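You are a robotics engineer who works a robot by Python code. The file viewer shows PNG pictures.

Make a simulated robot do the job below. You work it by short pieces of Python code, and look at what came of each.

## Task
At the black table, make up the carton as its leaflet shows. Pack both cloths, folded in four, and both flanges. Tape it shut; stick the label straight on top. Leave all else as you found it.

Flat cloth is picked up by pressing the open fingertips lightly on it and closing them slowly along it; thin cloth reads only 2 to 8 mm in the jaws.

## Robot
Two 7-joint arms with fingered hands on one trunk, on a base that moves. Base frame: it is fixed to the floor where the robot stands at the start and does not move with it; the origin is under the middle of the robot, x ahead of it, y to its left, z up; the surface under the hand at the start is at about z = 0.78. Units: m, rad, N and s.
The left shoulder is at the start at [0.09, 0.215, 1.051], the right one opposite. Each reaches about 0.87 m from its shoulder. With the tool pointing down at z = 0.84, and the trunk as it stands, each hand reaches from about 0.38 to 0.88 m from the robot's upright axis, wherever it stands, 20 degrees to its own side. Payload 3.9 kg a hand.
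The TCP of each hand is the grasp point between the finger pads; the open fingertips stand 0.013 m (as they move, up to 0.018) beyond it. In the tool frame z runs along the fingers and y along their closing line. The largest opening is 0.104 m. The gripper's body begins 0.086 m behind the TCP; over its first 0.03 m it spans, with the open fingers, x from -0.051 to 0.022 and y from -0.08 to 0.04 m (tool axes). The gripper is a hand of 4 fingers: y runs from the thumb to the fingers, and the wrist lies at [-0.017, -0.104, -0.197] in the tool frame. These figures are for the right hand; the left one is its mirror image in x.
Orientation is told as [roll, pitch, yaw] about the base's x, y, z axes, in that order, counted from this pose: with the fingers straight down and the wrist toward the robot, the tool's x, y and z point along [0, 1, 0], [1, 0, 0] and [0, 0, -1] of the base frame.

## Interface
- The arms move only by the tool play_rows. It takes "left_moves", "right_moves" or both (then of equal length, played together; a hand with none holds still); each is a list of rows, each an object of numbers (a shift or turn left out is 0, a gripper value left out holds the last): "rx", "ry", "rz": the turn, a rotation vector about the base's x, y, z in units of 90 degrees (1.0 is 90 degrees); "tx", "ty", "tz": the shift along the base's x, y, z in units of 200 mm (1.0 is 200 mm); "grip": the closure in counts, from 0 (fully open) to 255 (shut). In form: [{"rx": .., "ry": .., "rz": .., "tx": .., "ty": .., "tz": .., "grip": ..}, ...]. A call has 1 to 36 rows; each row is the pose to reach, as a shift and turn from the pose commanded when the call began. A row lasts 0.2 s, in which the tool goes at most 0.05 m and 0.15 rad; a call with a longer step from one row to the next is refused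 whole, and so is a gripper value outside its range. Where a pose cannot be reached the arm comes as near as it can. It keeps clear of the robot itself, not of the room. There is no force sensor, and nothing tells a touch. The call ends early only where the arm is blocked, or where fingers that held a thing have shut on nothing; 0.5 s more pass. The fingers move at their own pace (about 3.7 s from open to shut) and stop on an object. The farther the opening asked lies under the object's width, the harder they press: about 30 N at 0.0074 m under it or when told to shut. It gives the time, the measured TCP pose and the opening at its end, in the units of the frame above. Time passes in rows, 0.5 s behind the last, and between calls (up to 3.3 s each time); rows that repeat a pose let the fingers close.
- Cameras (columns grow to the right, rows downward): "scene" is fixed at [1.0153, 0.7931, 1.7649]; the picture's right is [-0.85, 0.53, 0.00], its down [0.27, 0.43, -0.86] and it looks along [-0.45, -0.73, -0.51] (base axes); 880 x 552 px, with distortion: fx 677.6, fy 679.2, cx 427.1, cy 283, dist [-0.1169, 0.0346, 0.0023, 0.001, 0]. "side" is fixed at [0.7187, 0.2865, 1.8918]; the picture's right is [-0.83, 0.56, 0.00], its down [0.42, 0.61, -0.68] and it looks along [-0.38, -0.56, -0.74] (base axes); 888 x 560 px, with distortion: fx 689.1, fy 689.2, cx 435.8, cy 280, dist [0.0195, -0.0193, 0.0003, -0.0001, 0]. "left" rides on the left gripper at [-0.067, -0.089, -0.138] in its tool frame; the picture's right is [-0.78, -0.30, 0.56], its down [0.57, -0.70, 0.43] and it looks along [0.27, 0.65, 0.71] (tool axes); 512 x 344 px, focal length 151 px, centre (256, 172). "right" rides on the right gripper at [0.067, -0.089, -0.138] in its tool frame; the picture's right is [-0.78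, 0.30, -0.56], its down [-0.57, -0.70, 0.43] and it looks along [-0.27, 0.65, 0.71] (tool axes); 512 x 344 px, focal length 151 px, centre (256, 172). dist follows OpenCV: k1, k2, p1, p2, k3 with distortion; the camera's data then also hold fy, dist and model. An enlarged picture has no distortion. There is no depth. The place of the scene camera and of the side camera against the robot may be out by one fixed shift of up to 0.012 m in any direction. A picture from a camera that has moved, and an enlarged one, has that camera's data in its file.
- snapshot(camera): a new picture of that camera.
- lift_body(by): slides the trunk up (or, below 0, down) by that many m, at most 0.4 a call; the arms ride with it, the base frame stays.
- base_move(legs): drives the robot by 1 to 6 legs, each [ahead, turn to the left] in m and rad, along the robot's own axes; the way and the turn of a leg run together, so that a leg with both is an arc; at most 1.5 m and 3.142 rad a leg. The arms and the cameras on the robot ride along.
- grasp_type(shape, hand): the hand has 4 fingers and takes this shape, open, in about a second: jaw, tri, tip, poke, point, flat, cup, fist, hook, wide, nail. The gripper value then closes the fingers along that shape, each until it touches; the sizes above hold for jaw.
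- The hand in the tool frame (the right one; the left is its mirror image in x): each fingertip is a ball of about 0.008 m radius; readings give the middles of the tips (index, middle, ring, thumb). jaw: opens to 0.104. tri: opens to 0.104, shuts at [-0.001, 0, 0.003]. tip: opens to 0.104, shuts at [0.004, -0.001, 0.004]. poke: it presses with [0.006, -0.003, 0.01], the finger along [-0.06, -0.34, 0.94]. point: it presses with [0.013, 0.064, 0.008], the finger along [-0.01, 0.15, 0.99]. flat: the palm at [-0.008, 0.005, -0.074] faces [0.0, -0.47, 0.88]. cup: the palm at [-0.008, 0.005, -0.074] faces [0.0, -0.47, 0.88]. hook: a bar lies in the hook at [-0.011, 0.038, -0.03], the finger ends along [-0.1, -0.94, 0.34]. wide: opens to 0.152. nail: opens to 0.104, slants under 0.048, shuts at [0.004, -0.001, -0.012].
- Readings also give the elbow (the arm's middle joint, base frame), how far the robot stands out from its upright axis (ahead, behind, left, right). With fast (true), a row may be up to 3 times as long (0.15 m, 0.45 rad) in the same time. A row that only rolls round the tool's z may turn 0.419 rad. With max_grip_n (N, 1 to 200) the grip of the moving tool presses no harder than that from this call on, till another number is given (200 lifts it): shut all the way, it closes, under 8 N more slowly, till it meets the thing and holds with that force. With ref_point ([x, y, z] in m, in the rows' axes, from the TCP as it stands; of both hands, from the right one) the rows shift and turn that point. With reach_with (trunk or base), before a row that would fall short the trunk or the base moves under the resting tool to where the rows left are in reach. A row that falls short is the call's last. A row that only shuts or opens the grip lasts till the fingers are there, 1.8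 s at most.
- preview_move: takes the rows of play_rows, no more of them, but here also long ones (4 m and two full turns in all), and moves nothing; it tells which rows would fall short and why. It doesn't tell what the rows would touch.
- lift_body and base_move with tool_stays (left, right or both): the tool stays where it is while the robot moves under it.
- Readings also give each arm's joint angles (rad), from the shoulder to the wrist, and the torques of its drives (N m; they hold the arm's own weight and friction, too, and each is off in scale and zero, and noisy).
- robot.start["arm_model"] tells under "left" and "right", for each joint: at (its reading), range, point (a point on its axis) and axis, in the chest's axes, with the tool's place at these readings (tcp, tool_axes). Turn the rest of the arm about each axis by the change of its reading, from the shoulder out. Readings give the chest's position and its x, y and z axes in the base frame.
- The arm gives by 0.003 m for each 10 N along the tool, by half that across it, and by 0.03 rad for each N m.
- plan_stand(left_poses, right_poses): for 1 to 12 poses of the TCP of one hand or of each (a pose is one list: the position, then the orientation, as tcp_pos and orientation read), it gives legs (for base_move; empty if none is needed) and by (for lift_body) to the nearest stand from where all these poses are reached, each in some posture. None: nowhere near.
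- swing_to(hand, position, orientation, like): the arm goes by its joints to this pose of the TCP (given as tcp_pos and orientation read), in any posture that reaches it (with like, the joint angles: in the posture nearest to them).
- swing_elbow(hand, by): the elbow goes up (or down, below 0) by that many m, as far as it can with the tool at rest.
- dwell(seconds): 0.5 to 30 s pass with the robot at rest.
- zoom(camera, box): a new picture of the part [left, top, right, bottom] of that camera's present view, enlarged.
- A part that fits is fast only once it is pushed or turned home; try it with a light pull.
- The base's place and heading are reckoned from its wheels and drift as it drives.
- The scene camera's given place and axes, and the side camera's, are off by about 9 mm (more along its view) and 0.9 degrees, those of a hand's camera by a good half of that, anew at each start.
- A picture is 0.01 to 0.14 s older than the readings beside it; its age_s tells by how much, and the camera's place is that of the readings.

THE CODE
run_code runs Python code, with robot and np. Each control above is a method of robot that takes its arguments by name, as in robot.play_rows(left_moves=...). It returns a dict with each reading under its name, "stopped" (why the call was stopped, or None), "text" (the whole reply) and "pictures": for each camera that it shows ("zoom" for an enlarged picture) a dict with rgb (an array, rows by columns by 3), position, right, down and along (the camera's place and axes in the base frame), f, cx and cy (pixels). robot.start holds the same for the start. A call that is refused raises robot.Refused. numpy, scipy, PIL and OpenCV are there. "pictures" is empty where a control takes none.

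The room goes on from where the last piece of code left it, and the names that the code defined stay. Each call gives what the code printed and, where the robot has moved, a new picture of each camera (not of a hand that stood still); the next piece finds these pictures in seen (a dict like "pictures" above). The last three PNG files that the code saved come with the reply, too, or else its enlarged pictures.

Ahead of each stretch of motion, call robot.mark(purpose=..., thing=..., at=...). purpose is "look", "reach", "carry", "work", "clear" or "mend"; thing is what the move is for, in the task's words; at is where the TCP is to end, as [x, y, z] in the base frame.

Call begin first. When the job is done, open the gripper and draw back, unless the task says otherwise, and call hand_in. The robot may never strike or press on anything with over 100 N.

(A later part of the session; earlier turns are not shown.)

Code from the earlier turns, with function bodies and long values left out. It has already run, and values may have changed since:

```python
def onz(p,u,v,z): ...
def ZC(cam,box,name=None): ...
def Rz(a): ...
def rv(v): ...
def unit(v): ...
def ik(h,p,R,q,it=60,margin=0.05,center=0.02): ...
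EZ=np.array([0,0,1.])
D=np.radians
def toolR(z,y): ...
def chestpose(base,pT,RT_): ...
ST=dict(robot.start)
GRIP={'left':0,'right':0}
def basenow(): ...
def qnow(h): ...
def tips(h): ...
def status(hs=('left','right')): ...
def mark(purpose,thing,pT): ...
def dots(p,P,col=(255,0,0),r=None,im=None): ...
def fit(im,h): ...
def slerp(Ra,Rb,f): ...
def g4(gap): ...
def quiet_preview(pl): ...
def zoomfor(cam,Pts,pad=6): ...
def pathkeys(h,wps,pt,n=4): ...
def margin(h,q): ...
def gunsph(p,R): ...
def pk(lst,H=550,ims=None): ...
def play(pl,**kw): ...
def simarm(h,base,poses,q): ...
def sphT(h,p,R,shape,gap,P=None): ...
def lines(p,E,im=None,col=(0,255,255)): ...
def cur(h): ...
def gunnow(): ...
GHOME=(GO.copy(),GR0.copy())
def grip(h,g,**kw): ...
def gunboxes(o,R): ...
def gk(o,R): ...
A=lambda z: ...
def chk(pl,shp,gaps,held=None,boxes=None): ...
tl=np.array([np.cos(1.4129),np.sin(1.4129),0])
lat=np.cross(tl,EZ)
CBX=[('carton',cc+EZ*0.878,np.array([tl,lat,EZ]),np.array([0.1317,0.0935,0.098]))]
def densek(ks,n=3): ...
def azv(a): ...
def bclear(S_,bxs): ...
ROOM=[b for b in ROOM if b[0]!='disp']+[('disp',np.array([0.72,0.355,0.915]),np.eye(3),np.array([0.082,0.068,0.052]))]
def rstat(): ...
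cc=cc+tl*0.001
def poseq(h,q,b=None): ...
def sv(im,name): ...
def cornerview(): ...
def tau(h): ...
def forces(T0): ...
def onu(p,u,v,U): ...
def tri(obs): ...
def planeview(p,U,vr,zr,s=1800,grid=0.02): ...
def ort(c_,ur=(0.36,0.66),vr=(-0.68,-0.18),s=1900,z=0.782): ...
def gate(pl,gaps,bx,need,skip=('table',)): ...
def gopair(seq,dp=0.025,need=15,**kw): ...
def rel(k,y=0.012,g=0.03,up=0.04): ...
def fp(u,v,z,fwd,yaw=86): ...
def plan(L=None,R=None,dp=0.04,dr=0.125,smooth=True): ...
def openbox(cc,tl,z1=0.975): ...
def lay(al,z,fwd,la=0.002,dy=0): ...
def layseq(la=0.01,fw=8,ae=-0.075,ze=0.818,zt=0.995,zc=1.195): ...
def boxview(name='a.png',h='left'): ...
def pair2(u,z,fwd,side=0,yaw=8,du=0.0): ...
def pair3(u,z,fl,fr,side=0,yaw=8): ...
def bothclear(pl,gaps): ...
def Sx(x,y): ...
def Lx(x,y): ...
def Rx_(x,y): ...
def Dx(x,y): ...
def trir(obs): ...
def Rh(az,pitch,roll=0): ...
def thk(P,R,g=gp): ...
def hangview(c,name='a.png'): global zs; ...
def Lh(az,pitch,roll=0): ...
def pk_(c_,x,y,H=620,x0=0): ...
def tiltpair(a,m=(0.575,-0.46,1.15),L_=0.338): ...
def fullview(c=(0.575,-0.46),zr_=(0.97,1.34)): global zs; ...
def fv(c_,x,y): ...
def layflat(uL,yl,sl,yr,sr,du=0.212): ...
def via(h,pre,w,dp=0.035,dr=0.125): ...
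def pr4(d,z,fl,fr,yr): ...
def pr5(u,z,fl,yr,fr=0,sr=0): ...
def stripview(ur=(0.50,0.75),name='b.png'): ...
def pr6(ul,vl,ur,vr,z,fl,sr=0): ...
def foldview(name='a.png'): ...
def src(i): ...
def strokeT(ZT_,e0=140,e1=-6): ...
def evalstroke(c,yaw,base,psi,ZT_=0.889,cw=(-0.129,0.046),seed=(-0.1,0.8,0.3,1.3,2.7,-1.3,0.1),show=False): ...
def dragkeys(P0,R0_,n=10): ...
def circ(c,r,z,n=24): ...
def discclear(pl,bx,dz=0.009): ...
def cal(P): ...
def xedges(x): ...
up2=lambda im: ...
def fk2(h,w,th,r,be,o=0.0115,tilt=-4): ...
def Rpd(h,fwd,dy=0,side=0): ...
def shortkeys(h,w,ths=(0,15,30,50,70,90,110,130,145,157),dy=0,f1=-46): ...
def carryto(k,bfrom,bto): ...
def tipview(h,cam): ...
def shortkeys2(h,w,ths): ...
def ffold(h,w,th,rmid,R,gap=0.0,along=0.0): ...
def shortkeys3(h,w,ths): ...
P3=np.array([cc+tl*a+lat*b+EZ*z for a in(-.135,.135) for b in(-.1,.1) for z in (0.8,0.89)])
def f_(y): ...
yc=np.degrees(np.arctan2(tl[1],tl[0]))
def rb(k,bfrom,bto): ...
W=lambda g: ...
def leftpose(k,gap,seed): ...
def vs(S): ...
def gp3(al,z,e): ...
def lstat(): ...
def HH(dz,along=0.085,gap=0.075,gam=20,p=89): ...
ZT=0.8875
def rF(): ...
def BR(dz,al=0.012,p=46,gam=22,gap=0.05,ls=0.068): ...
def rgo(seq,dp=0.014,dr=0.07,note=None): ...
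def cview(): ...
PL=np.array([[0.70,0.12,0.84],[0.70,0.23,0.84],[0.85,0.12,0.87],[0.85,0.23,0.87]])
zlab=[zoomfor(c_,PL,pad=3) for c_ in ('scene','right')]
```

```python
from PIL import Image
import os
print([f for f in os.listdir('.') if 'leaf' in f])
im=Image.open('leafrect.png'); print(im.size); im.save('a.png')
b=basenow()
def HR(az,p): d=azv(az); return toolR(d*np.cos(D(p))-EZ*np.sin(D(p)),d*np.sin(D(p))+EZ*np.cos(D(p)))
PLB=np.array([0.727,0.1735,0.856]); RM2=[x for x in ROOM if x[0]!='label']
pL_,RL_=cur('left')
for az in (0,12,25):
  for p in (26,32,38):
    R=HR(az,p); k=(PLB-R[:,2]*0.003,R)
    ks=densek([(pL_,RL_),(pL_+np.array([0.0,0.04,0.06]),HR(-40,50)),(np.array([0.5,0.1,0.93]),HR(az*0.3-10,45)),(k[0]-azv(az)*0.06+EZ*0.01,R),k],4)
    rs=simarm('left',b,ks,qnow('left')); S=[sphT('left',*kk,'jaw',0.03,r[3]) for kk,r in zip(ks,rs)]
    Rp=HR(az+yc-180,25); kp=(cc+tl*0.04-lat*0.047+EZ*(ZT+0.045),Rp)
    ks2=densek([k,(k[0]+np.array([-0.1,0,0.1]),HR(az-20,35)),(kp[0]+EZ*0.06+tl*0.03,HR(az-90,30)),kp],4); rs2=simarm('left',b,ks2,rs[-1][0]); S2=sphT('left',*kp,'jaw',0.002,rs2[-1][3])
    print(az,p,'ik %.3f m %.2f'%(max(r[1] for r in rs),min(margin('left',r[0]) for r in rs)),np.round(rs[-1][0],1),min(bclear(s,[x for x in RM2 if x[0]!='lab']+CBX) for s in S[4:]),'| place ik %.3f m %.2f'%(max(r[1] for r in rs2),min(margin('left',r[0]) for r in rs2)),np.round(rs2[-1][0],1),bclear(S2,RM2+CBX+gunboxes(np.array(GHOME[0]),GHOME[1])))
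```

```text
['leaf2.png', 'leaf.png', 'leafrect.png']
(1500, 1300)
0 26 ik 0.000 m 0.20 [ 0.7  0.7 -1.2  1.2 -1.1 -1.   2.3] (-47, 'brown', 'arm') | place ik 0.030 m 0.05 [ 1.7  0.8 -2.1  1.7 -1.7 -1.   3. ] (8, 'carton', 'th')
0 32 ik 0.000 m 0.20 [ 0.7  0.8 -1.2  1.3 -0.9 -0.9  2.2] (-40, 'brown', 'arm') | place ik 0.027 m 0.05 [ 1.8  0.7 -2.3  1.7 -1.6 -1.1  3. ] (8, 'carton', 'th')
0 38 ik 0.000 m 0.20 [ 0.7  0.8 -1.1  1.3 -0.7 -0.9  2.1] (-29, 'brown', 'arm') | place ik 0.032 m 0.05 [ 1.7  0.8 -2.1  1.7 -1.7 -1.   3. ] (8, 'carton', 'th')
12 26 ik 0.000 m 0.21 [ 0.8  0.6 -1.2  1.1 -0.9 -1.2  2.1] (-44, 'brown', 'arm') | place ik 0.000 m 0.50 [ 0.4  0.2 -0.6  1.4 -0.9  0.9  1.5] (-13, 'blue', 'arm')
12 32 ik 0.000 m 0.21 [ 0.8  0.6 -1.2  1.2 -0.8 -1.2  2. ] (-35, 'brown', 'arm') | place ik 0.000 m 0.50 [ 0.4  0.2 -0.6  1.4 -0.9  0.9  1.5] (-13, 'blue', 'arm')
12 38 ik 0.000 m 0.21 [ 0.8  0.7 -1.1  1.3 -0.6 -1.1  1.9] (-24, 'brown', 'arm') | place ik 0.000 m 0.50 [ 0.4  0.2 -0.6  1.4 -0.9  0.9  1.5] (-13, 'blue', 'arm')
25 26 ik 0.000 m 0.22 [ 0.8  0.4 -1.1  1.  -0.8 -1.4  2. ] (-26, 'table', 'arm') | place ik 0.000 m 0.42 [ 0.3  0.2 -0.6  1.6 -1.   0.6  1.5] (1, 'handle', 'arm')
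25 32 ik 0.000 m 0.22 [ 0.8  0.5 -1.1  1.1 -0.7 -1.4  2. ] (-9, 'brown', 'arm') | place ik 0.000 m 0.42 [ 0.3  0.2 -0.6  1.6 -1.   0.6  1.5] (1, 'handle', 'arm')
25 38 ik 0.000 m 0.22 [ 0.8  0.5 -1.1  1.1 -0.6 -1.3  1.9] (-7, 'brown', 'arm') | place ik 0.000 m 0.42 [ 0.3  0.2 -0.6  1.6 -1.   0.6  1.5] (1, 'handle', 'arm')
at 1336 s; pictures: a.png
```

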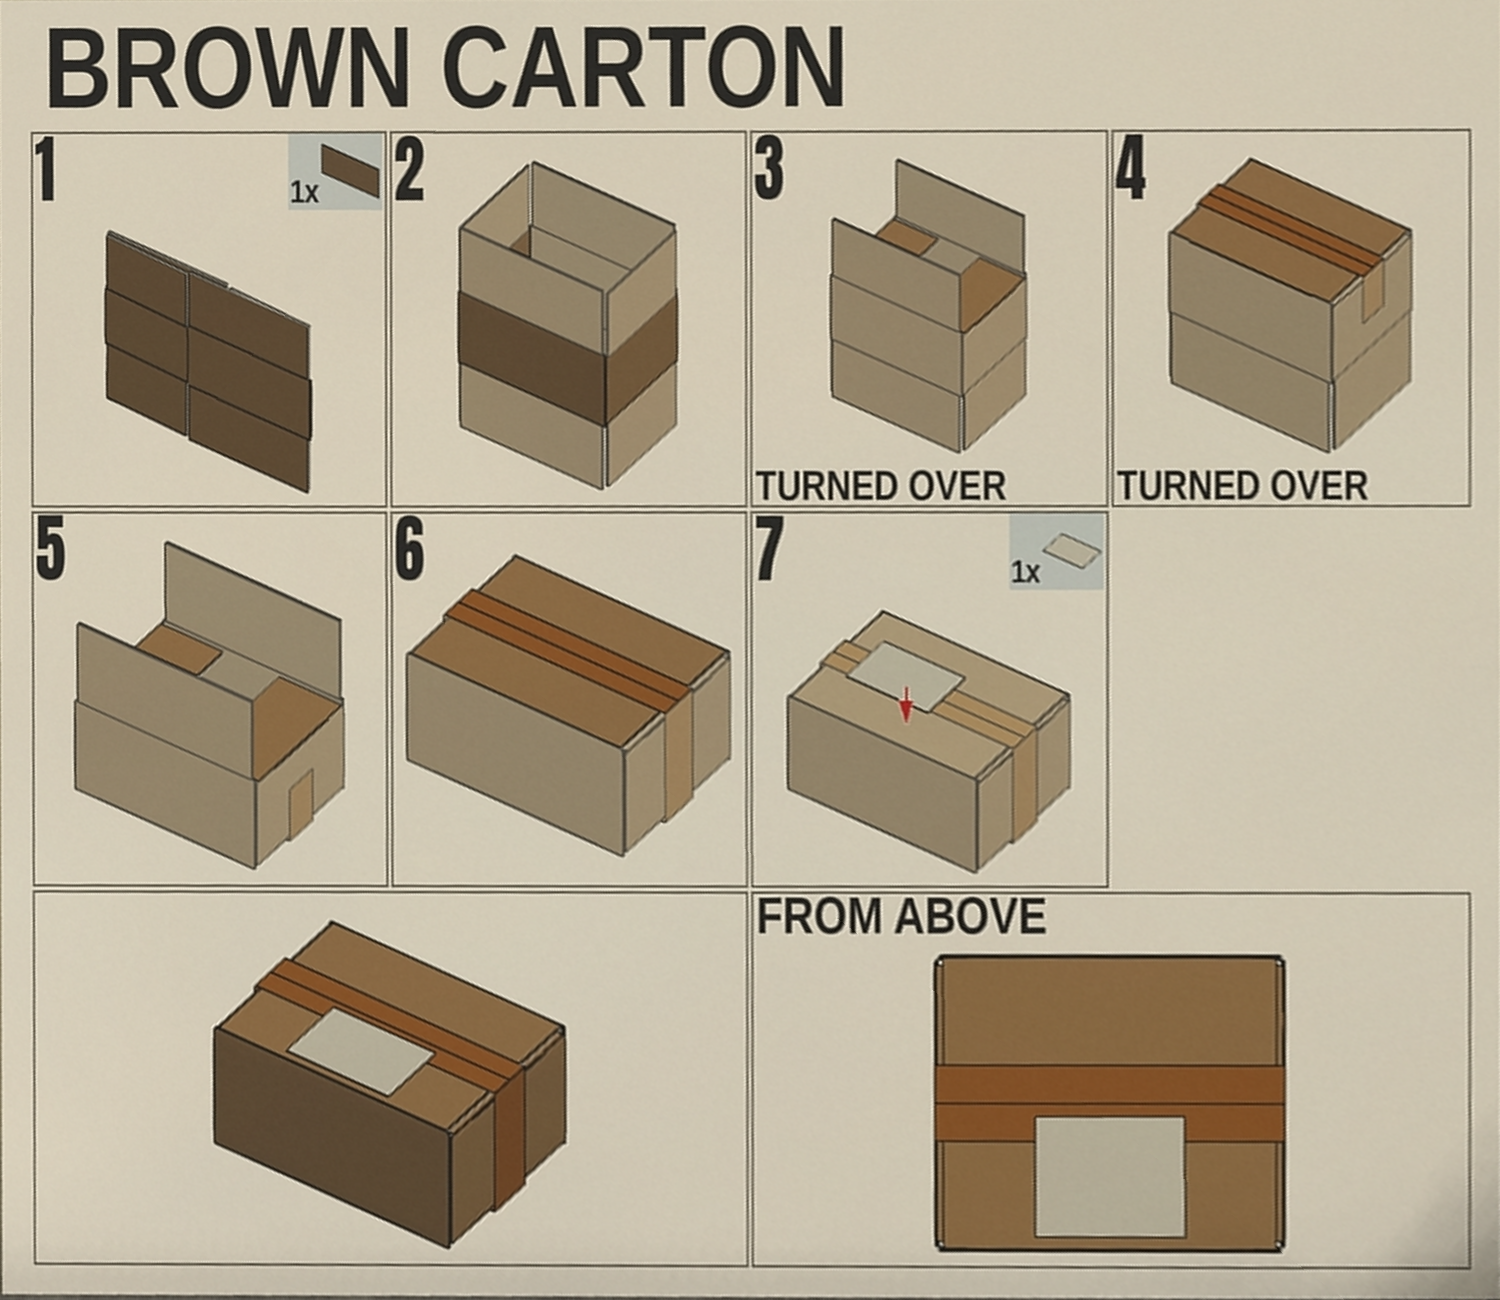

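```python
def TU(az,be): d=azv(az); return toolR(d*np.cos(D(be))-EZ*np.sin(D(be)),-EZ*np.cos(D(be))-d*np.sin(D(be)))
GH=(np.array(GHOME[0],float),GHOME[1]); GHB=gunboxes(*GH)
seedsL=[[0.7,0.7,-1.2,1.2,1.0,-1.0,-1.3],[1.2,0.8,-1.2,1.6,1.8,-1.0,-2.3],[0.3,0.3,-0.3,1.4,0.0,0.3,-1.5],[1.0,0.8,-1.3,1.5,-1.0,0.8,0.5],[0.8,0.5,-1.0,1.4,2.5,-0.6,2.4]]
def bestL(base,k,gap,bx,seeds=seedsL,h='left'):
    out=[]
    for s in seeds:
        q,ep,er,Pj=ik(h,*chestpose(base,*k[:2]),np.array(s,float),it=80,center=0.02)
        if ep>0.001 or er>0.01: continue
        r=simarm(h,base,[k[:2]],q)[0]; out.append((bclear(sphT(h,*k[:2],'jaw',gap,r[3]),bx),round(float(margin(h,q)),2),np.round(q,1).tolist()))
    return out
for zc in (1.12,1.22):
    base=np.r_[b[:3],zc]
    for az in (0,15):
        R=TU(az,3); k=(PLB-R[:,2]*0.003,R); print(zc,az,'pick',bestL(base,k,0.02,[x for x in RM2 if x[0]!='lab']+CBX)[:3])
        Rp=TU(az+yc-180,27); kp=(cc+tl*0.04-lat*0.047+EZ*(ZT+0.047),Rp); print('   place',bestL(base,kp,0.002,RM2+CBX+GHB)[:3])
# gun lay-down
eA=np.array([0.0,-0.008,-0.0295]); eB=np.array([-0.1795,0.0162,-0.0295])
def gtilt(t,dv=np.zeros(3),dyaw=0):
    o,R=GH; a=o+R@eA; ax=unit(R@(eA-eB)); Rt=rv(ax*D(t)); c=o+R@np.array([-0.12,0.03,0]); Ry=Rz(D(dyaw))
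    return c+dv+Ry@(a+Rt@(o-a)-c),Ry@Rt@R
for t in (80,60,45):
    g=gtilt(t,np.array([0,-0.01,0])); k=gk(*g)
    print(t,np.round(k[0],3),np.round(k[1][:,1],2),bclear(gunsph(*g),RM2)[:2],bestL(b,k,0.045,list(ROOM)+CBX,seeds=[qnow('right'),[1.3,0.8,-1.2,1.6,1.4,-1.4,-0.6],[1.6,0.4,-1.4,1.5,1.4,-1.2,-0.3]],h='right')[:2])
```

```text
1.12 0 pick [((22, 'table', 'f1'), 0.98, [1.1, 0.9, -1.4, 1.5, 0.4, -1.0, -1.6]), ((22, 'table', 'f1'), 0.97, [1.2, 0.9, -1.5, 1.5, 0.4, -0.9, -1.5]), ((22, 'brown', 'arm'), 0.97, [0.8, 0.7, -1.1, 1.5, 0.3, -1.0, -1.8])]
   place [((18, 'carton', 'f1'), 1.0, [1.6, 0.7, -1.5, 1.5, -1.1, 1.0, -0.8]), ((18, 'carton', 'f1'), 0.83, [1.4, 0.6, -1.3, 1.5, -1.4, 1.2, -0.7]), ((18, 'carton', 'f1'), 0.27, [1.7, 0.7, -1.6, 1.9, 1.9, -0.9, 2.7])]
1.12 15 pick [((22, 'table', 'f1'), 0.82, [1.1, 0.7, -1.4, 1.4, 0.4, -1.2, -1.4]), ((22, 'table', 'f1'), 0.88, [1.3, 0.7, -1.6, 1.4, 0.5, -1.1, -1.3]), ((11, 'brown', 'arm'), 0.74, [0.8, 0.5, -0.8, 1.3, 0.0, -1.3, -1.8])]
   place [((18, 'carton', 'f1'), 0.71, [1.9, 0.7, -1.9, 1.7, -0.9, 0.7, -0.5]), ((18, 'carton', 'f1'), 0.9, [1.4, 0.7, -1.3, 1.6, -1.4, 1.1, -0.3]), ((18, 'carton', 'f1'), 0.06, [2.2, 0.6, -2.0, 2.0, 2.2, -0.5, 2.9])]
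1.22 0 pick [((22, 'table', 'f1'), 1.09, [1.0, 0.7, -1.5, 1.3, 0.2, -0.8, -1.5]), ((22, 'table', 'f1'), 1.03, [1.0, 0.7, -1.5, 1.3, 0.2, -0.8, -1.4]), ((22, 'table', 'f1'), 0.96, [0.7, 0.6, -1.0, 1.2, 0.0, -0.9, -1.8])]
   place [((18, 'carton', 'f1'), 0.06, [2.1, 0.3, -2.5, 1.7, 0.5, 0.4, -1.9]), ((18, 'carton', 'f1'), 0.05, [2.1, 0.3, -2.5, 1.7, 0.5, 0.4, -1.9]), ((18, 'carton', 'f1'), 0.94, [1.5, 0.6, -1.6, 1.4, -1.2, 0.9, -0.8])]
1.22 15 pick [((22, 'table', 'f1'), 0.95, [1.0, 0.6, -1.5, 1.1, 0.3, -1.0, -1.3]), ((22, 'table', 'f1'), 0.92, [1.1, 0.6, -1.6, 1.1, 0.4, -1.0, -1.2]), ((22, 'table', 'f1'), 0.68, [0.7, 0.3, -0.8, 1.0, -0.2, -1.0, -1.8])]
   place [((18, 'carton', 'f1'), 0.62, [1.7, 0.6, -1.9, 1.6, -1.0, 0.6, -0.5]), ((18, 'carton', 'f1'), 0.97, [1.3, 0.6, -1.4, 1.5, -1.5, 0.9, -0.4]), ((18, 'carton', 'f1'), 0.07, [2.1, 0.4, -2.2, 1.9, 2.2, -0.2, 2.9])]
80 [0.531 0.094 0.817] [-0.03  0.98 -0.21] (-17, 'table') [((15, 'table', 'f0'), 0.76, [1.4, 0.6, -1.6, 1.8, 1.0, -0.6, -0.3]), ((15, 'table', 'f0'), 0.77, [1.1, 0.6, -1.3, 1.7, 0.9, -0.9, -0.5])]
60 [0.53  0.108 0.822] [-0.03  0.84 -0.53] (-7, 'table') [((11, 'table', 'f0'), 0.81, [1.5, 0.4, -1.6, 1.6, 1.1, -1.0, -0.4]), ((11, 'table', 'f0'), 0.79, [1.3, 0.4, -1.4, 1.6, 0.9, -1.1, -0.5])]
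45 [0.53  0.119 0.822] [-0.03  0.68 -0.73] (0, 'table') [((6, 'table', 'f0'), 0.6, [1.5, 0.2, -1.6, 1.4, 1.1, -1.2, -0.5]), ((6, 'table', 'f0'), 0.59, [1.4, 0.2, -1.5, 1.4, 1.0, -1.3, -0.5])]
at 1336 s; pictures: none, as the robot has not moved
```

```python
RLB=TU(0,3); kLB=(PLB-RLB[:,2]*0.005,RLB); preLB=(kLB[0]+np.array([-0.075,0,0.022]),TU(0,8))
q1=np.array(bestL(b,preLB,0.03,RM2)[0][2]); q1=ik('left',*chestpose(b,*preLB),q1,it=40,center=0)[0]
up1=(pL_+np.array([-0.015,0.02,0.05]),RL_); q0=simarm('left',b,densek([(pL_,RL_),up1],3),qnow('left'))[-1][0]
mid_=[]
for s in np.linspace(0,1,9)[1:]:
    p_,R_=poseq('left',q0+(q1-q0)*s,b); mid_.append((p_,R_))
print(np.round([m[0] for m in mid_],3))
Pm=lambda s:up1[0]+(preLB[0]-up1[0])*np.array([s**1.5,1-(1-s)**1.6,s])+EZ*0.07*np.sin(np.pi*s)
Lk=[(pL_+EZ*0.018,RL_,g4(0.05)),up1+(g4(0.048),)]+[(Pm(s),m[1],g4(0.048-0.018*s)) for s,m in zip(np.linspace(0,1,9)[1:],mid_)]
g0=gunnow(); gE=gp3(-0.06,0.985,66)
Rk=[gk(g0[0]+(gE[0]-g0[0])*s,slerp(g0[1],gE[1],s)) for s in (0.15,0.4,0.65,0.85,0.95,1,1,1,1,1)]
pl=plan(pathkeys('left',Lk,np.zeros(3)),pathkeys('right',Rk,np.zeros(3)),dp=0.04,dr=0.14)
chk(pl,{'left':'jaw','right':'jaw'},{'left':0.045,'right':0.045},'right',list(ROOM)+CBX); print(quiet_preview(pl)[:150])
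```

```text
[[ 0.383 -0.085  0.889]
 [ 0.433 -0.046  0.872]
 [ 0.478 -0.005  0.864]
 [ 0.52   0.036  0.862]
 [ 0.557  0.075  0.865]
 [ 0.591  0.11   0.869]
 [ 0.621  0.143  0.874]
 [ 0.647  0.174  0.878]]
left n 25 ik 0.0001 m 0.05 [ 1.   1.  -1.3  1.9  0.4 -1.2 -1.6] box [(-3, 0, 'carton'), (15, 1, 'carton'), (32, 2, 'carton'), (36, 10, 'blue')]
right n 25 ik 0.0001 m 0.20 [ 0.8  2.1 -0.6  2.3  2.1 -0.6  1. ] box [(174, 1, 'carton'), (175, 0, 'carton'), (180, 2, 'carton'), (184, 3, 'carton')]
arms [187, 166, 137, 120, 111, 111, 119, 131, 145, 160, 176, 191, 209, 228, 244, 262, 278, 293, 301, 310, 318, 324, 332, 341, 345]
gun-other [136, 108, 89, 81, 76, 83, 94, 106, 120, 135, 149, 164, 181, 199, 215, 232, 250, 264, 271, 280, 287, 292, 300, 309, 313]
gun-box [(54, 0, 'carton'), (56, 1, 'carton'), (61, 2, 'carton')]
every row is in reach
left fingertips at the last pose, as now bent (base frame): [[0.661, -0.088, 0.842], [0.653, -0.107, 0.842], [0.641, -0.125, 0.8
at 1336 s; pictures: scene, side
```

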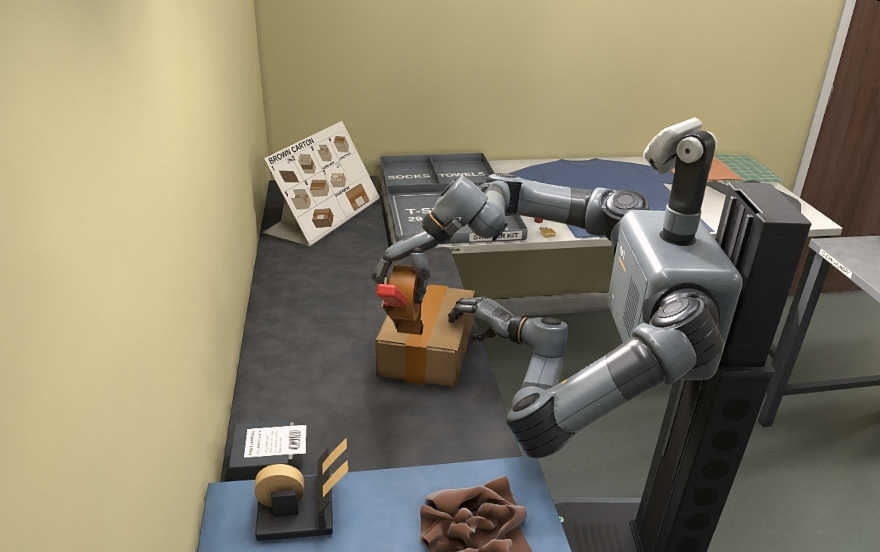

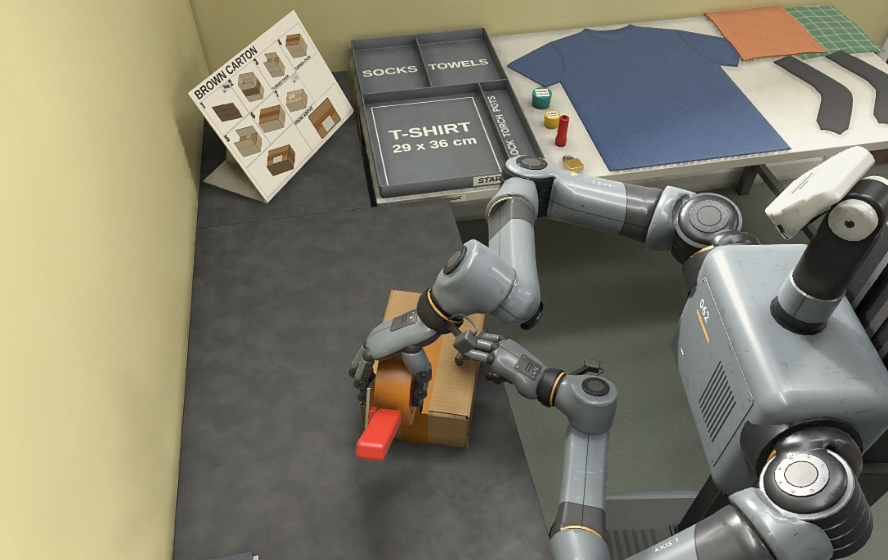

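```python
Pm=lambda s:up1[0]+(preLB[0]-up1[0])*np.array([1-(1-s)**1.15,1-(1-s)**1.5,s])+EZ*0.06*np.sin(np.pi*s)
Lk=[(pL_+EZ*0.018,RL_,g4(0.05)),up1+(g4(0.048),)]+[(Pm(s),m[1],g4(0.048-0.018*s)) for s,m in zip(np.linspace(0,1,9)[1:],mid_)]
gE=gp3(0.02,0.99,62)
Rk=[gk(g0[0]+(gE[0]-g0[0])*s,slerp(g0[1],gE[1],s)) for s in (0.2,0.5,0.8,0.95,1,1,1,1,1,1)]
pl=plan(pathkeys('left',Lk,np.zeros(3)),pathkeys('right',Rk,np.zeros(3)),dp=0.04,dr=0.14)
chk(pl,{'left':'jaw','right':'jaw'},{'left':0.045,'right':0.045},'right',list(ROOM)+CBX)
ok=gate({'left':pl['left'][2:]},0.045,list(ROOM)+CBX,20,skip=()); t=quiet_preview(pl); print(t[:60],bothclear(pl,{'left':0.045,'right':0.045}))
rs=simarm('left',b,[k[:2] for k in pl['left']],qnow('left')); print([round(margin('left',r[0]),2) for r in rs])
cl=min(bclear(sphT('left',*k[:2],'jaw',0.045,r[3]),list(ROOM)+CBX) for k,r in zip(pl['left'][2:],rs[2:]))
if t.startswith('every') and cl[0]>=20 and bothclear(pl,{'left':0.045,'right':0.045})[0]>50:
    mark('reach','label',kLB[0]); play(pl); status()
    LBC=np.array([[0.716,0.136,0.856],[0.717,0.211,0.856],[0.827,0.210,0.856],[0.826,0.135,0.856]])
    def labview(Cn=None,cams=('left','scene'),name='a.png',pad=14,H=600):
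        global zlb
        Cn=LBC if Cn is None else Cn; zlb=[zoomfor(c_,np.vstack([Cn,tips('left')]),pad=pad) for c_ in cams]
        sv(np.hstack([fit(dots(z,tips('left'),r=0.008,im=lines(z,[(Cn[i],Cn[(i+1)%4]) for i in range(4)])),H) for z in zlb]),name)
    labview()
```

```text
left n 25 ik 0.0000 m 0.14 [ 1.4  1.1 -1.8  1.9  0.5 -1.  -1.3] box [(-2, 0, 'carton'), (18, 1, 'carton'), (25, 5, 'carton'), (28, 4, 'carton')]
right n 25 ik 0.0000 m 0.21 [ 0.7  1.5 -0.3  2.3  1.4 -1.   1.4] box [(177, 0, 'carton'), (179, 1, 'carton'), (188, 2, 'carton'), (193, 3, 'carton')]
arms [188, 170, 141, 124, 108, 100, 99, 102, 108, 117, 128, 141, 153, 166, 178, 193, 201, 210, 220, 227, 235, 243, 251, 259, 263]
gun-other [137, 111, 93, 80, 64, 56, 56, 60, 69, 81, 92, 105, 120, 135, 149, 163, 173, 181, 191, 197, 204, 212, 220, 228, 232]
gun-box [(56, 0, 'carton'), (61, 1, 'carton'), (68, 2, 'carton')]
left n 23 ik 0.000 m 0.13 (25, 'carton', 'th', 3) [ 1.5  1.1 -1.9  1.9  0.5 -1.  -1.3]
every row is in reach
left fingertips at the last pose, as n (99, 'f2', 'th', 6)
[np.float64(0.49), np.float64(0.42), np.float64(0.32), np.float64(0.27), np.float64(0.23), np.float64(0.2), np.float64(0.17), np.float64(0.15), np.float64(0.14), np.float64(0.14), np.float64(0.14), np.float64(0.14), np.float64(0.16), np.float64(0.17), np.float64(0.19), np.float64(0.22), np.float64(0.25), np.float64(0.29), np.float64(0.33), np.float64(0.37), np.float64(0.42), np.float64(0.47), np.float64(0.52), np.float64(0.58), np.float64(0.6)]
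t 1341.9 base [-0.056  0.093 -0.158  1.12 ]
left tcp [0.6479 0.1728 0.877 ] err [ 0.8 -0.7 -1.3] mm [ 0.2 -0.1  0.2] gap 0.0294 q [ 1.74  0.98 -2.2   1.9   0.57 -0.86 -1.08] tau [16.84, 2.68, 6.55, 0.21, -1.0, 0.02, -0.2]
right tcp [ 0.4554 -0.1451  1.1222] err [-0.1 -0.7 -0.8] mm [0.1 0.2 0. ] gap 0.0409 q [ 0.71  1.47 -0.26  2.29  1.42 -1.1   1.42] tau [13.46, 7.53, 11.44, -1.58, -1.48, 1.37, 0.11]
at 1342 s; pictures: scene, right, left, side, a.png
```

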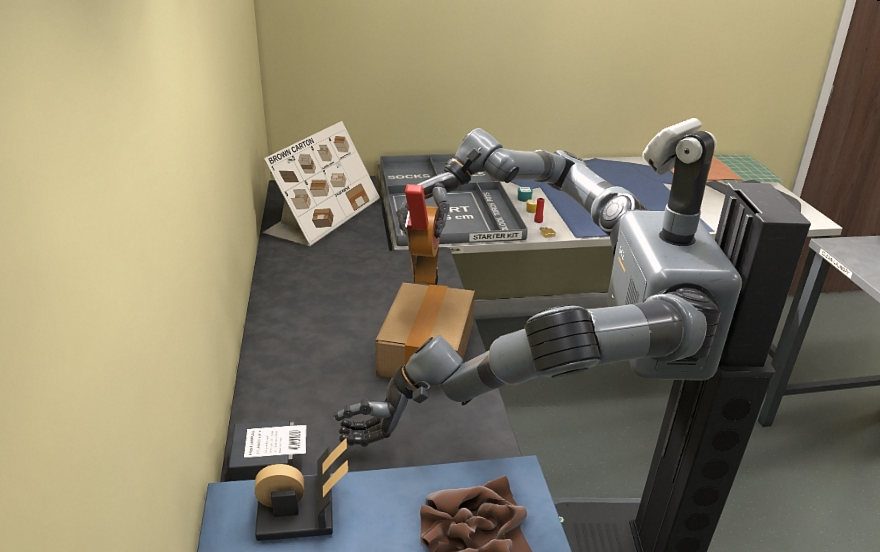

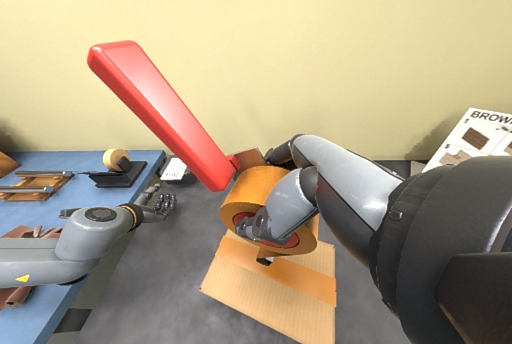

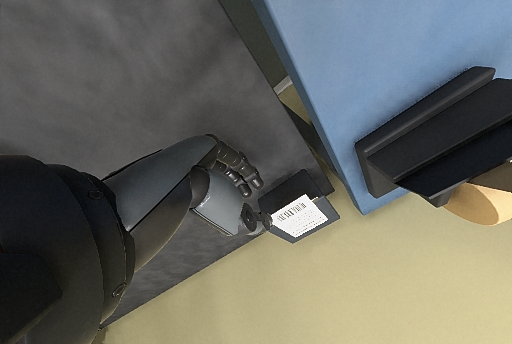

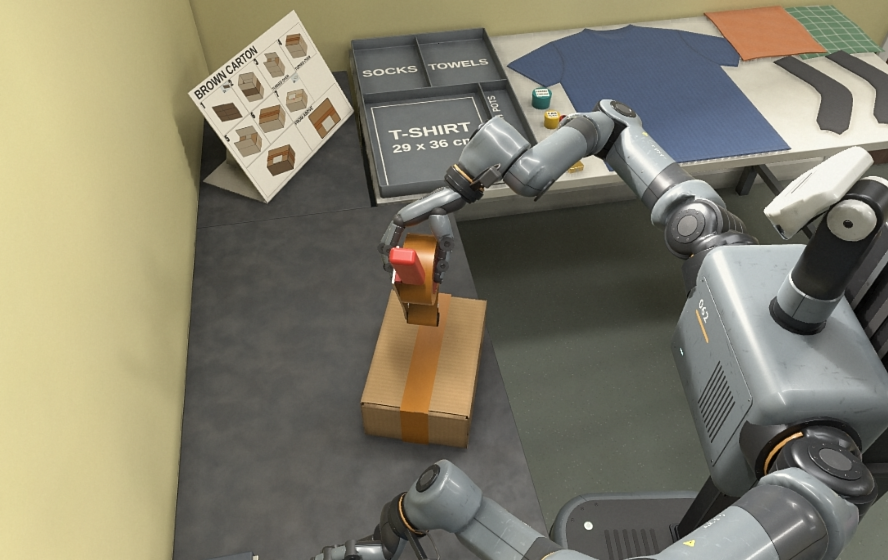

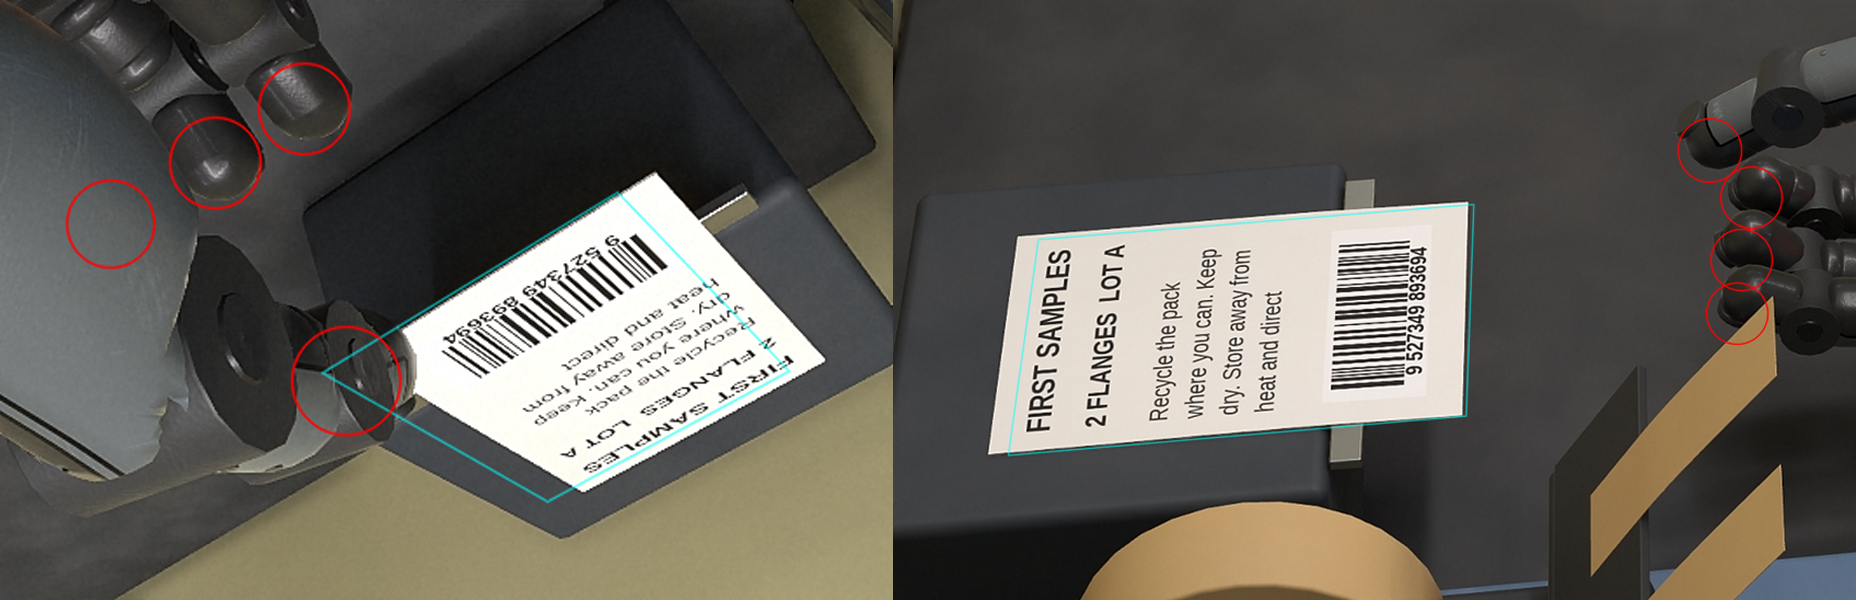

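```python
pkL=pk([(657,173,0),(825,360,1),(583,491,2),(1464,415,0),(989,454,1),(1018,237,2),(1468,203,3)],600,zlb)
for i in range(3):
    print(i,tri([x[:3] for x in pkL if x[3]==i]))
for x in pkL: print(x[3],np.round(onz(*x[:3],0.856),4),np.round(onz(*x[:3],0.850),4))
zr_=zoomfor('right',np.vstack([LBC,tips('left')]),pad=6); sv(fit(dots(zr_,tips('left'),r=0.008,im=lines(zr_,[(LBC[i],LBC[(i+1)%4]) for i in range(4)])),700),'b.png')
print(np.round(tips('left'),4))
```

```text
0 [0.716  0.2182 0.8601]
1 [0.8295 0.217  0.8595]
2 [0.8294 0.1425 0.8595]
0 [0.7187 0.2195 0.856 ] [0.7278 0.2185 0.85  ]
1 [0.8318 0.2189 0.856 ] [0.8461 0.2179 0.85  ]
2 [0.8313 0.1441 0.856 ] [0.8456 0.1396 0.85  ]
0 [0.7175 0.2108 0.856 ] [0.7181 0.2047 0.85  ]
1 [0.8316 0.2091 0.856 ] [0.8329 0.2031 0.85  ]
2 [0.8311 0.1336 0.856 ] [0.8324 0.127  0.85  ]
3 [0.7174 0.1355 0.856 ] [0.718  0.1289 0.85  ]
[[0.6499 0.1814 0.8533]
 [0.6484 0.1625 0.8534]
 [0.6448 0.1407 0.8542]
 [0.6541 0.1727 0.9006]]
at 1342 s; pictures: b.png
```

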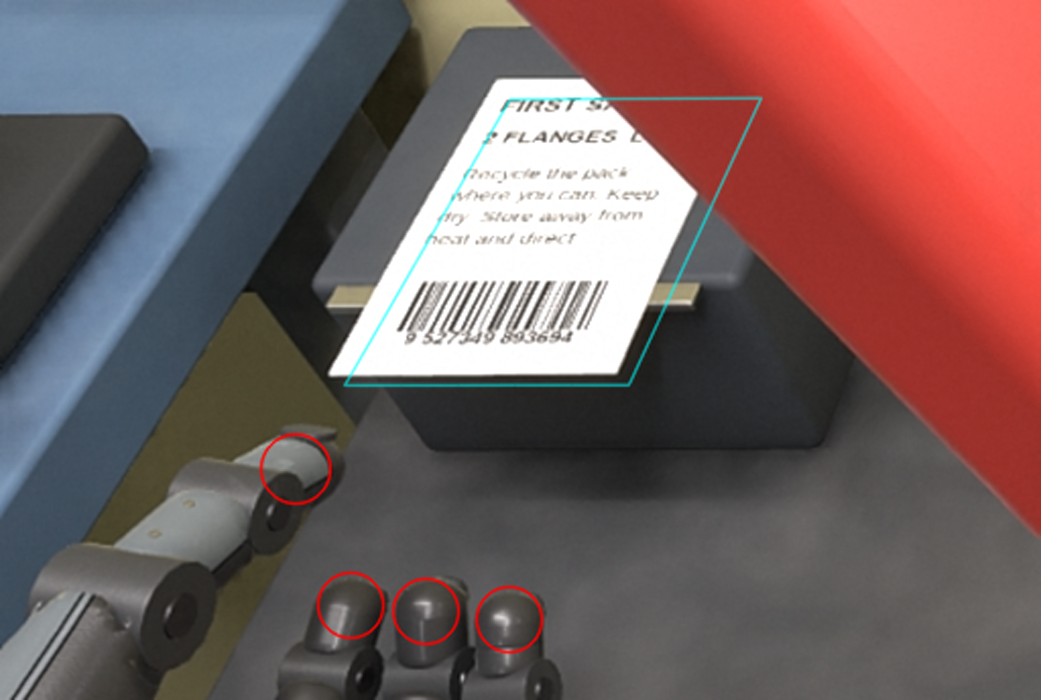

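```python
print(LBC,PLB)
LBC=np.array([[0.716,0.218,0.860],[0.8295,0.217,0.860],[0.8294,0.1425,0.860],[0.716,0.1432,0.860]])
PLB=np.array([0.727,0.180,0.860])
status()
labview(cams=('left','scene','side'),H=450)
print([ (b[0],np.round(b[1],3),np.round(b[2],3) if len(b)>2 else None) for b in ROOM])
```

```text
[[0.716 0.136 0.856]
 [0.717 0.211 0.856]
 [0.827 0.21  0.856]
 [0.826 0.135 0.856]] [0.727  0.1735 0.856 ]
t 1341.9 base [-0.056  0.093 -0.158  1.12 ]
left tcp [0.6479 0.1728 0.877 ] err [ 0.8 -0.7 -1.3] mm [ 0.2 -0.1  0.2] gap 0.0294 q [ 1.74  0.98 -2.2   1.9   0.57 -0.86 -1.08] tau [16.84, 2.68, 6.55, 0.21, -1.0, 0.02, -0.2]
right tcp [ 0.4554 -0.1451  1.1222] err [-0.1 -0.7 -0.8] mm [0.1 0.2 0. ] gap 0.0409 q [ 0.71  1.47 -0.26  2.29  1.42 -1.1   1.42] tau [13.46, 7.53, 11.44, -1.58, -1.48, 1.37, 0.11]
[('table', array([ 0.59 , -0.238,  0.69 ]), array([[1., 0., 0.],
       [0., 1., 0.],
       [0., 0., 1.]])), ('wall', array([1.042, 0.   , 1.   ]), array([[1., 0., 0.],
       [0., 1., 0.],
       [0., 0., 1.]])), ('blue', array([0.592, 0.735, 0.732]), array([[1., 0., 0.],
       [0., 1., 0.],
       [0., 0., 1.]])), ('white', array([-0.275, -0.995,  0.715]), array([[1., 0., 0.],
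       [0., 1., 0.],
       [0., 0., 1.]])), ('leaf', array([ 0.657, -0.944,  0.923]), array([[-0.626, -0.779,  0.039],
       [ 0.429, -0.302,  0.851],
       [-0.651,  0.55 ,  0.523]])), ('lab', array([0.808, 0.175, 0.818]), array([[1., 0., 0.],
       [0., 1., 0.],
       [0., 0., 1.]])), ('brown', array([0.445, 0.45 , 0.875]), array([[1., 0., 0.],
       [0., 1., 0.],
       [0., 0., 1.]])), ('label', array([0.772, 0.174, 0.856]), array([[1., 0., 0.],
       [0., 1., 0.],
       [0., 0., 1.]])), ('disp', array([0.72 , 0.355, 0.915]), array([[1., 0., 0.],
       [0., 1., 0.],
       [0., 0., 1.]]))]
at 1342 s; pictures: a.png
```

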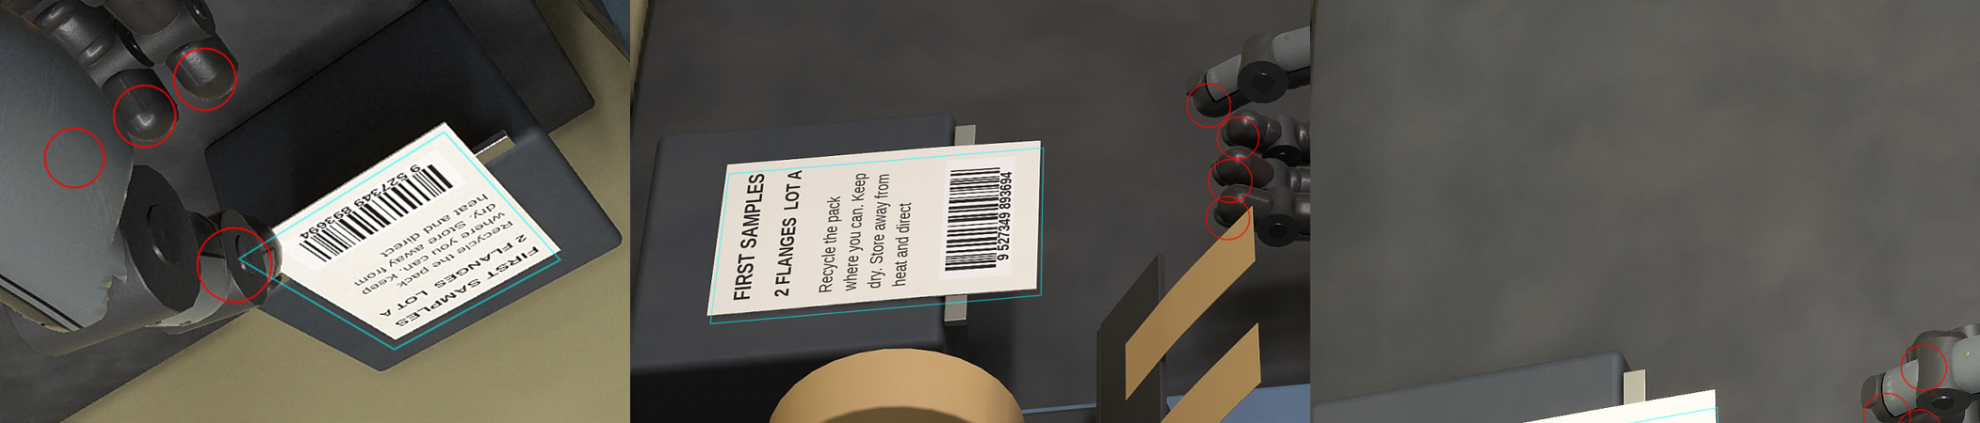

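```python
Rl=TU(0,3); pl_=np.array([0.7235,0.1795,0.8595])
pl=plan(L=[(np.array([0.695,0.178,0.8625]),TU(0,4),GRIP['left']),(pl_,Rl,GRIP['left'])],dp=0.02)
if gate(pl,0.029,[b for b in ROOM if b[0]!='label'],-2,skip=()):
    mark('reach','label',pl_); TL0=tau('left'); play(pl); forces({'left':TL0}); print(np.round(tips('left'),4))
    labview(cams=('left','scene','side'),H=450)
```

```text
left n 5 ik 0.000 m 0.44 (11, 'lab', 'f1', 4) [ 1.4  0.9 -1.9  1.6  0.5 -0.8 -1.2]
left F [ 5.2  0.4 -1. ] err [ 0.7 -0.5 -1.8] z 0.8575 gap 0.0294
[[0.7281 0.1875 0.8341]
 [0.7264 0.1686 0.8341]
 [0.7227 0.1468 0.8348]
 [0.7284 0.1792 0.8815]]
at 1344 s; pictures: scene, left, side, a.png
```

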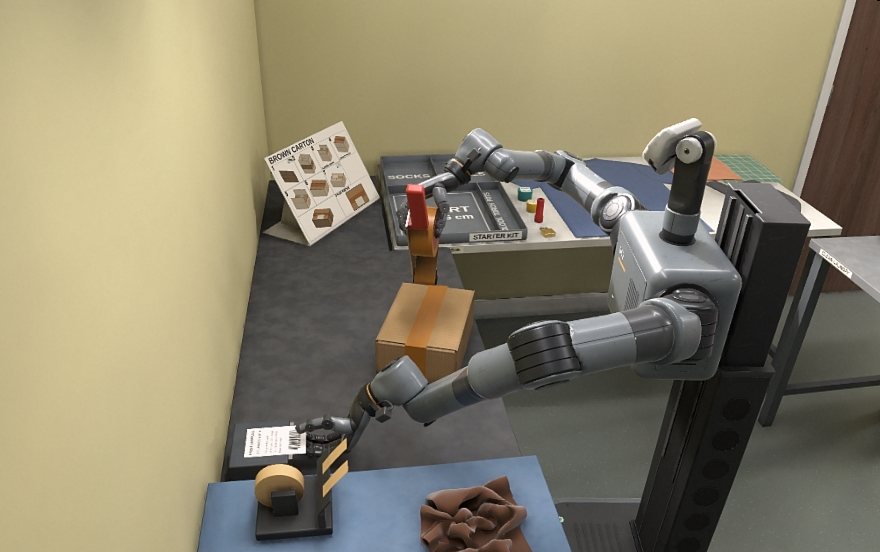

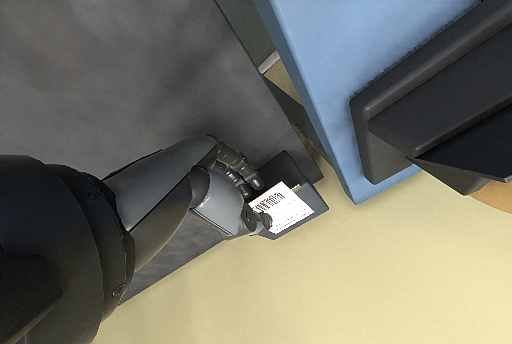

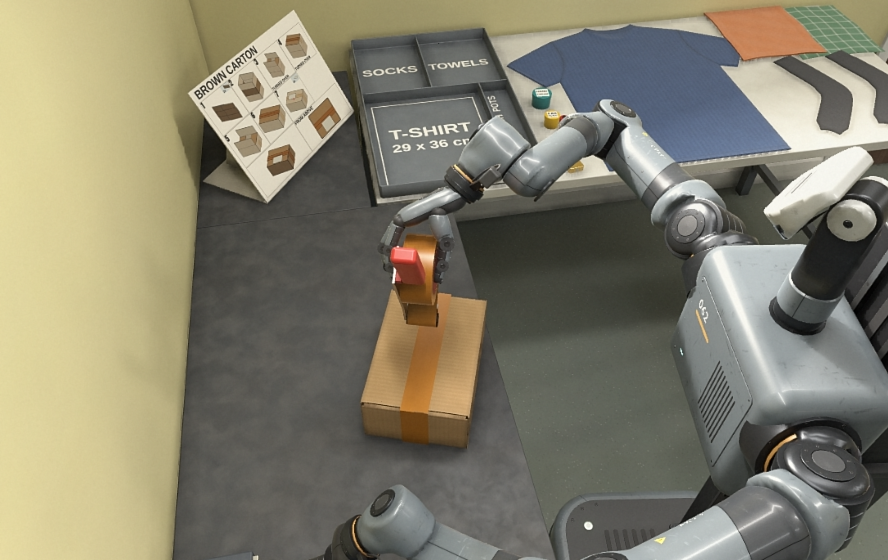

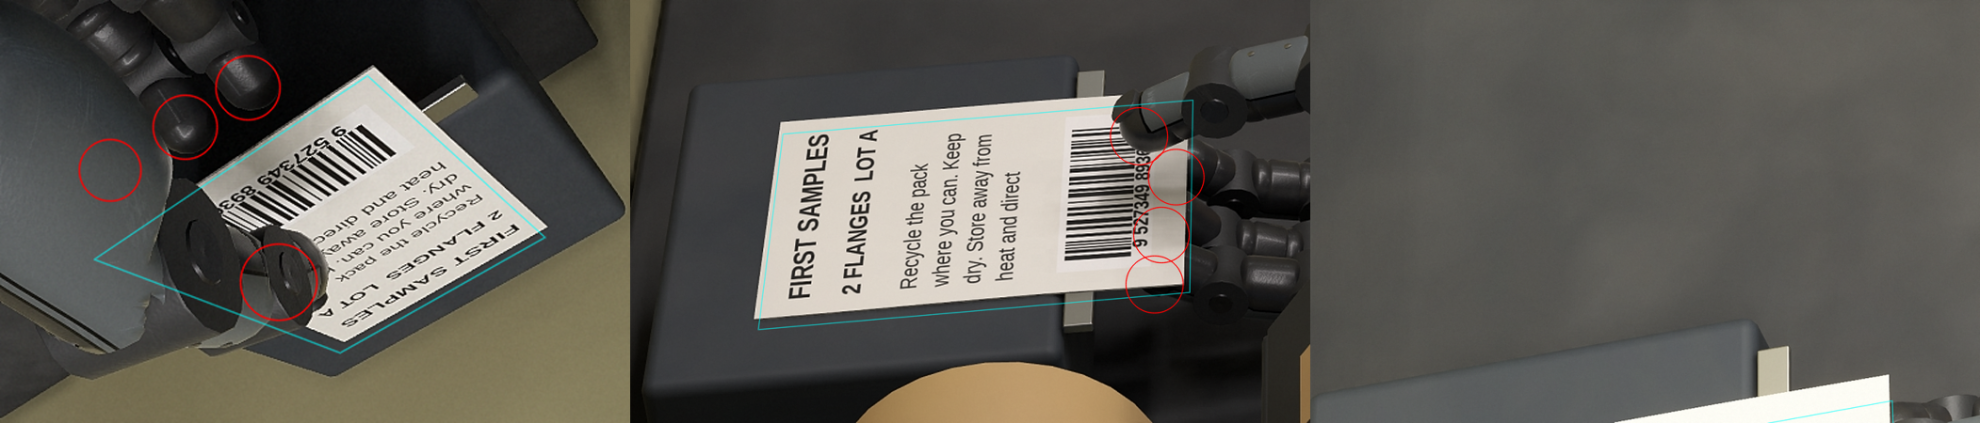

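```python
mark('work','label',pl_)
pl=plan(L=[(pl_+[0.0005,0,0.0012],Rl,255)])
print(len(pl['left']))
r=play(pl,max_grip_n=15)
if ST['left_finger_gap']>0.004: r=grip('left',255)
forces({'left':TL0}); print(np.round(tips('left'),4))
labview(cams=('left','scene'),H=600)
```

```text
1
left F [ 6.7  0.2 -2.3] err [ 0.8 -0.5 -2.3] z 0.8583 gap 0.0000
[[0.7285 0.1856 0.8521]
 [0.7267 0.1683 0.8521]
 [0.7241 0.1489 0.856 ]
 [0.7274 0.1797 0.8644]]
at 1345 s; pictures: scene, left, side, a.png
```

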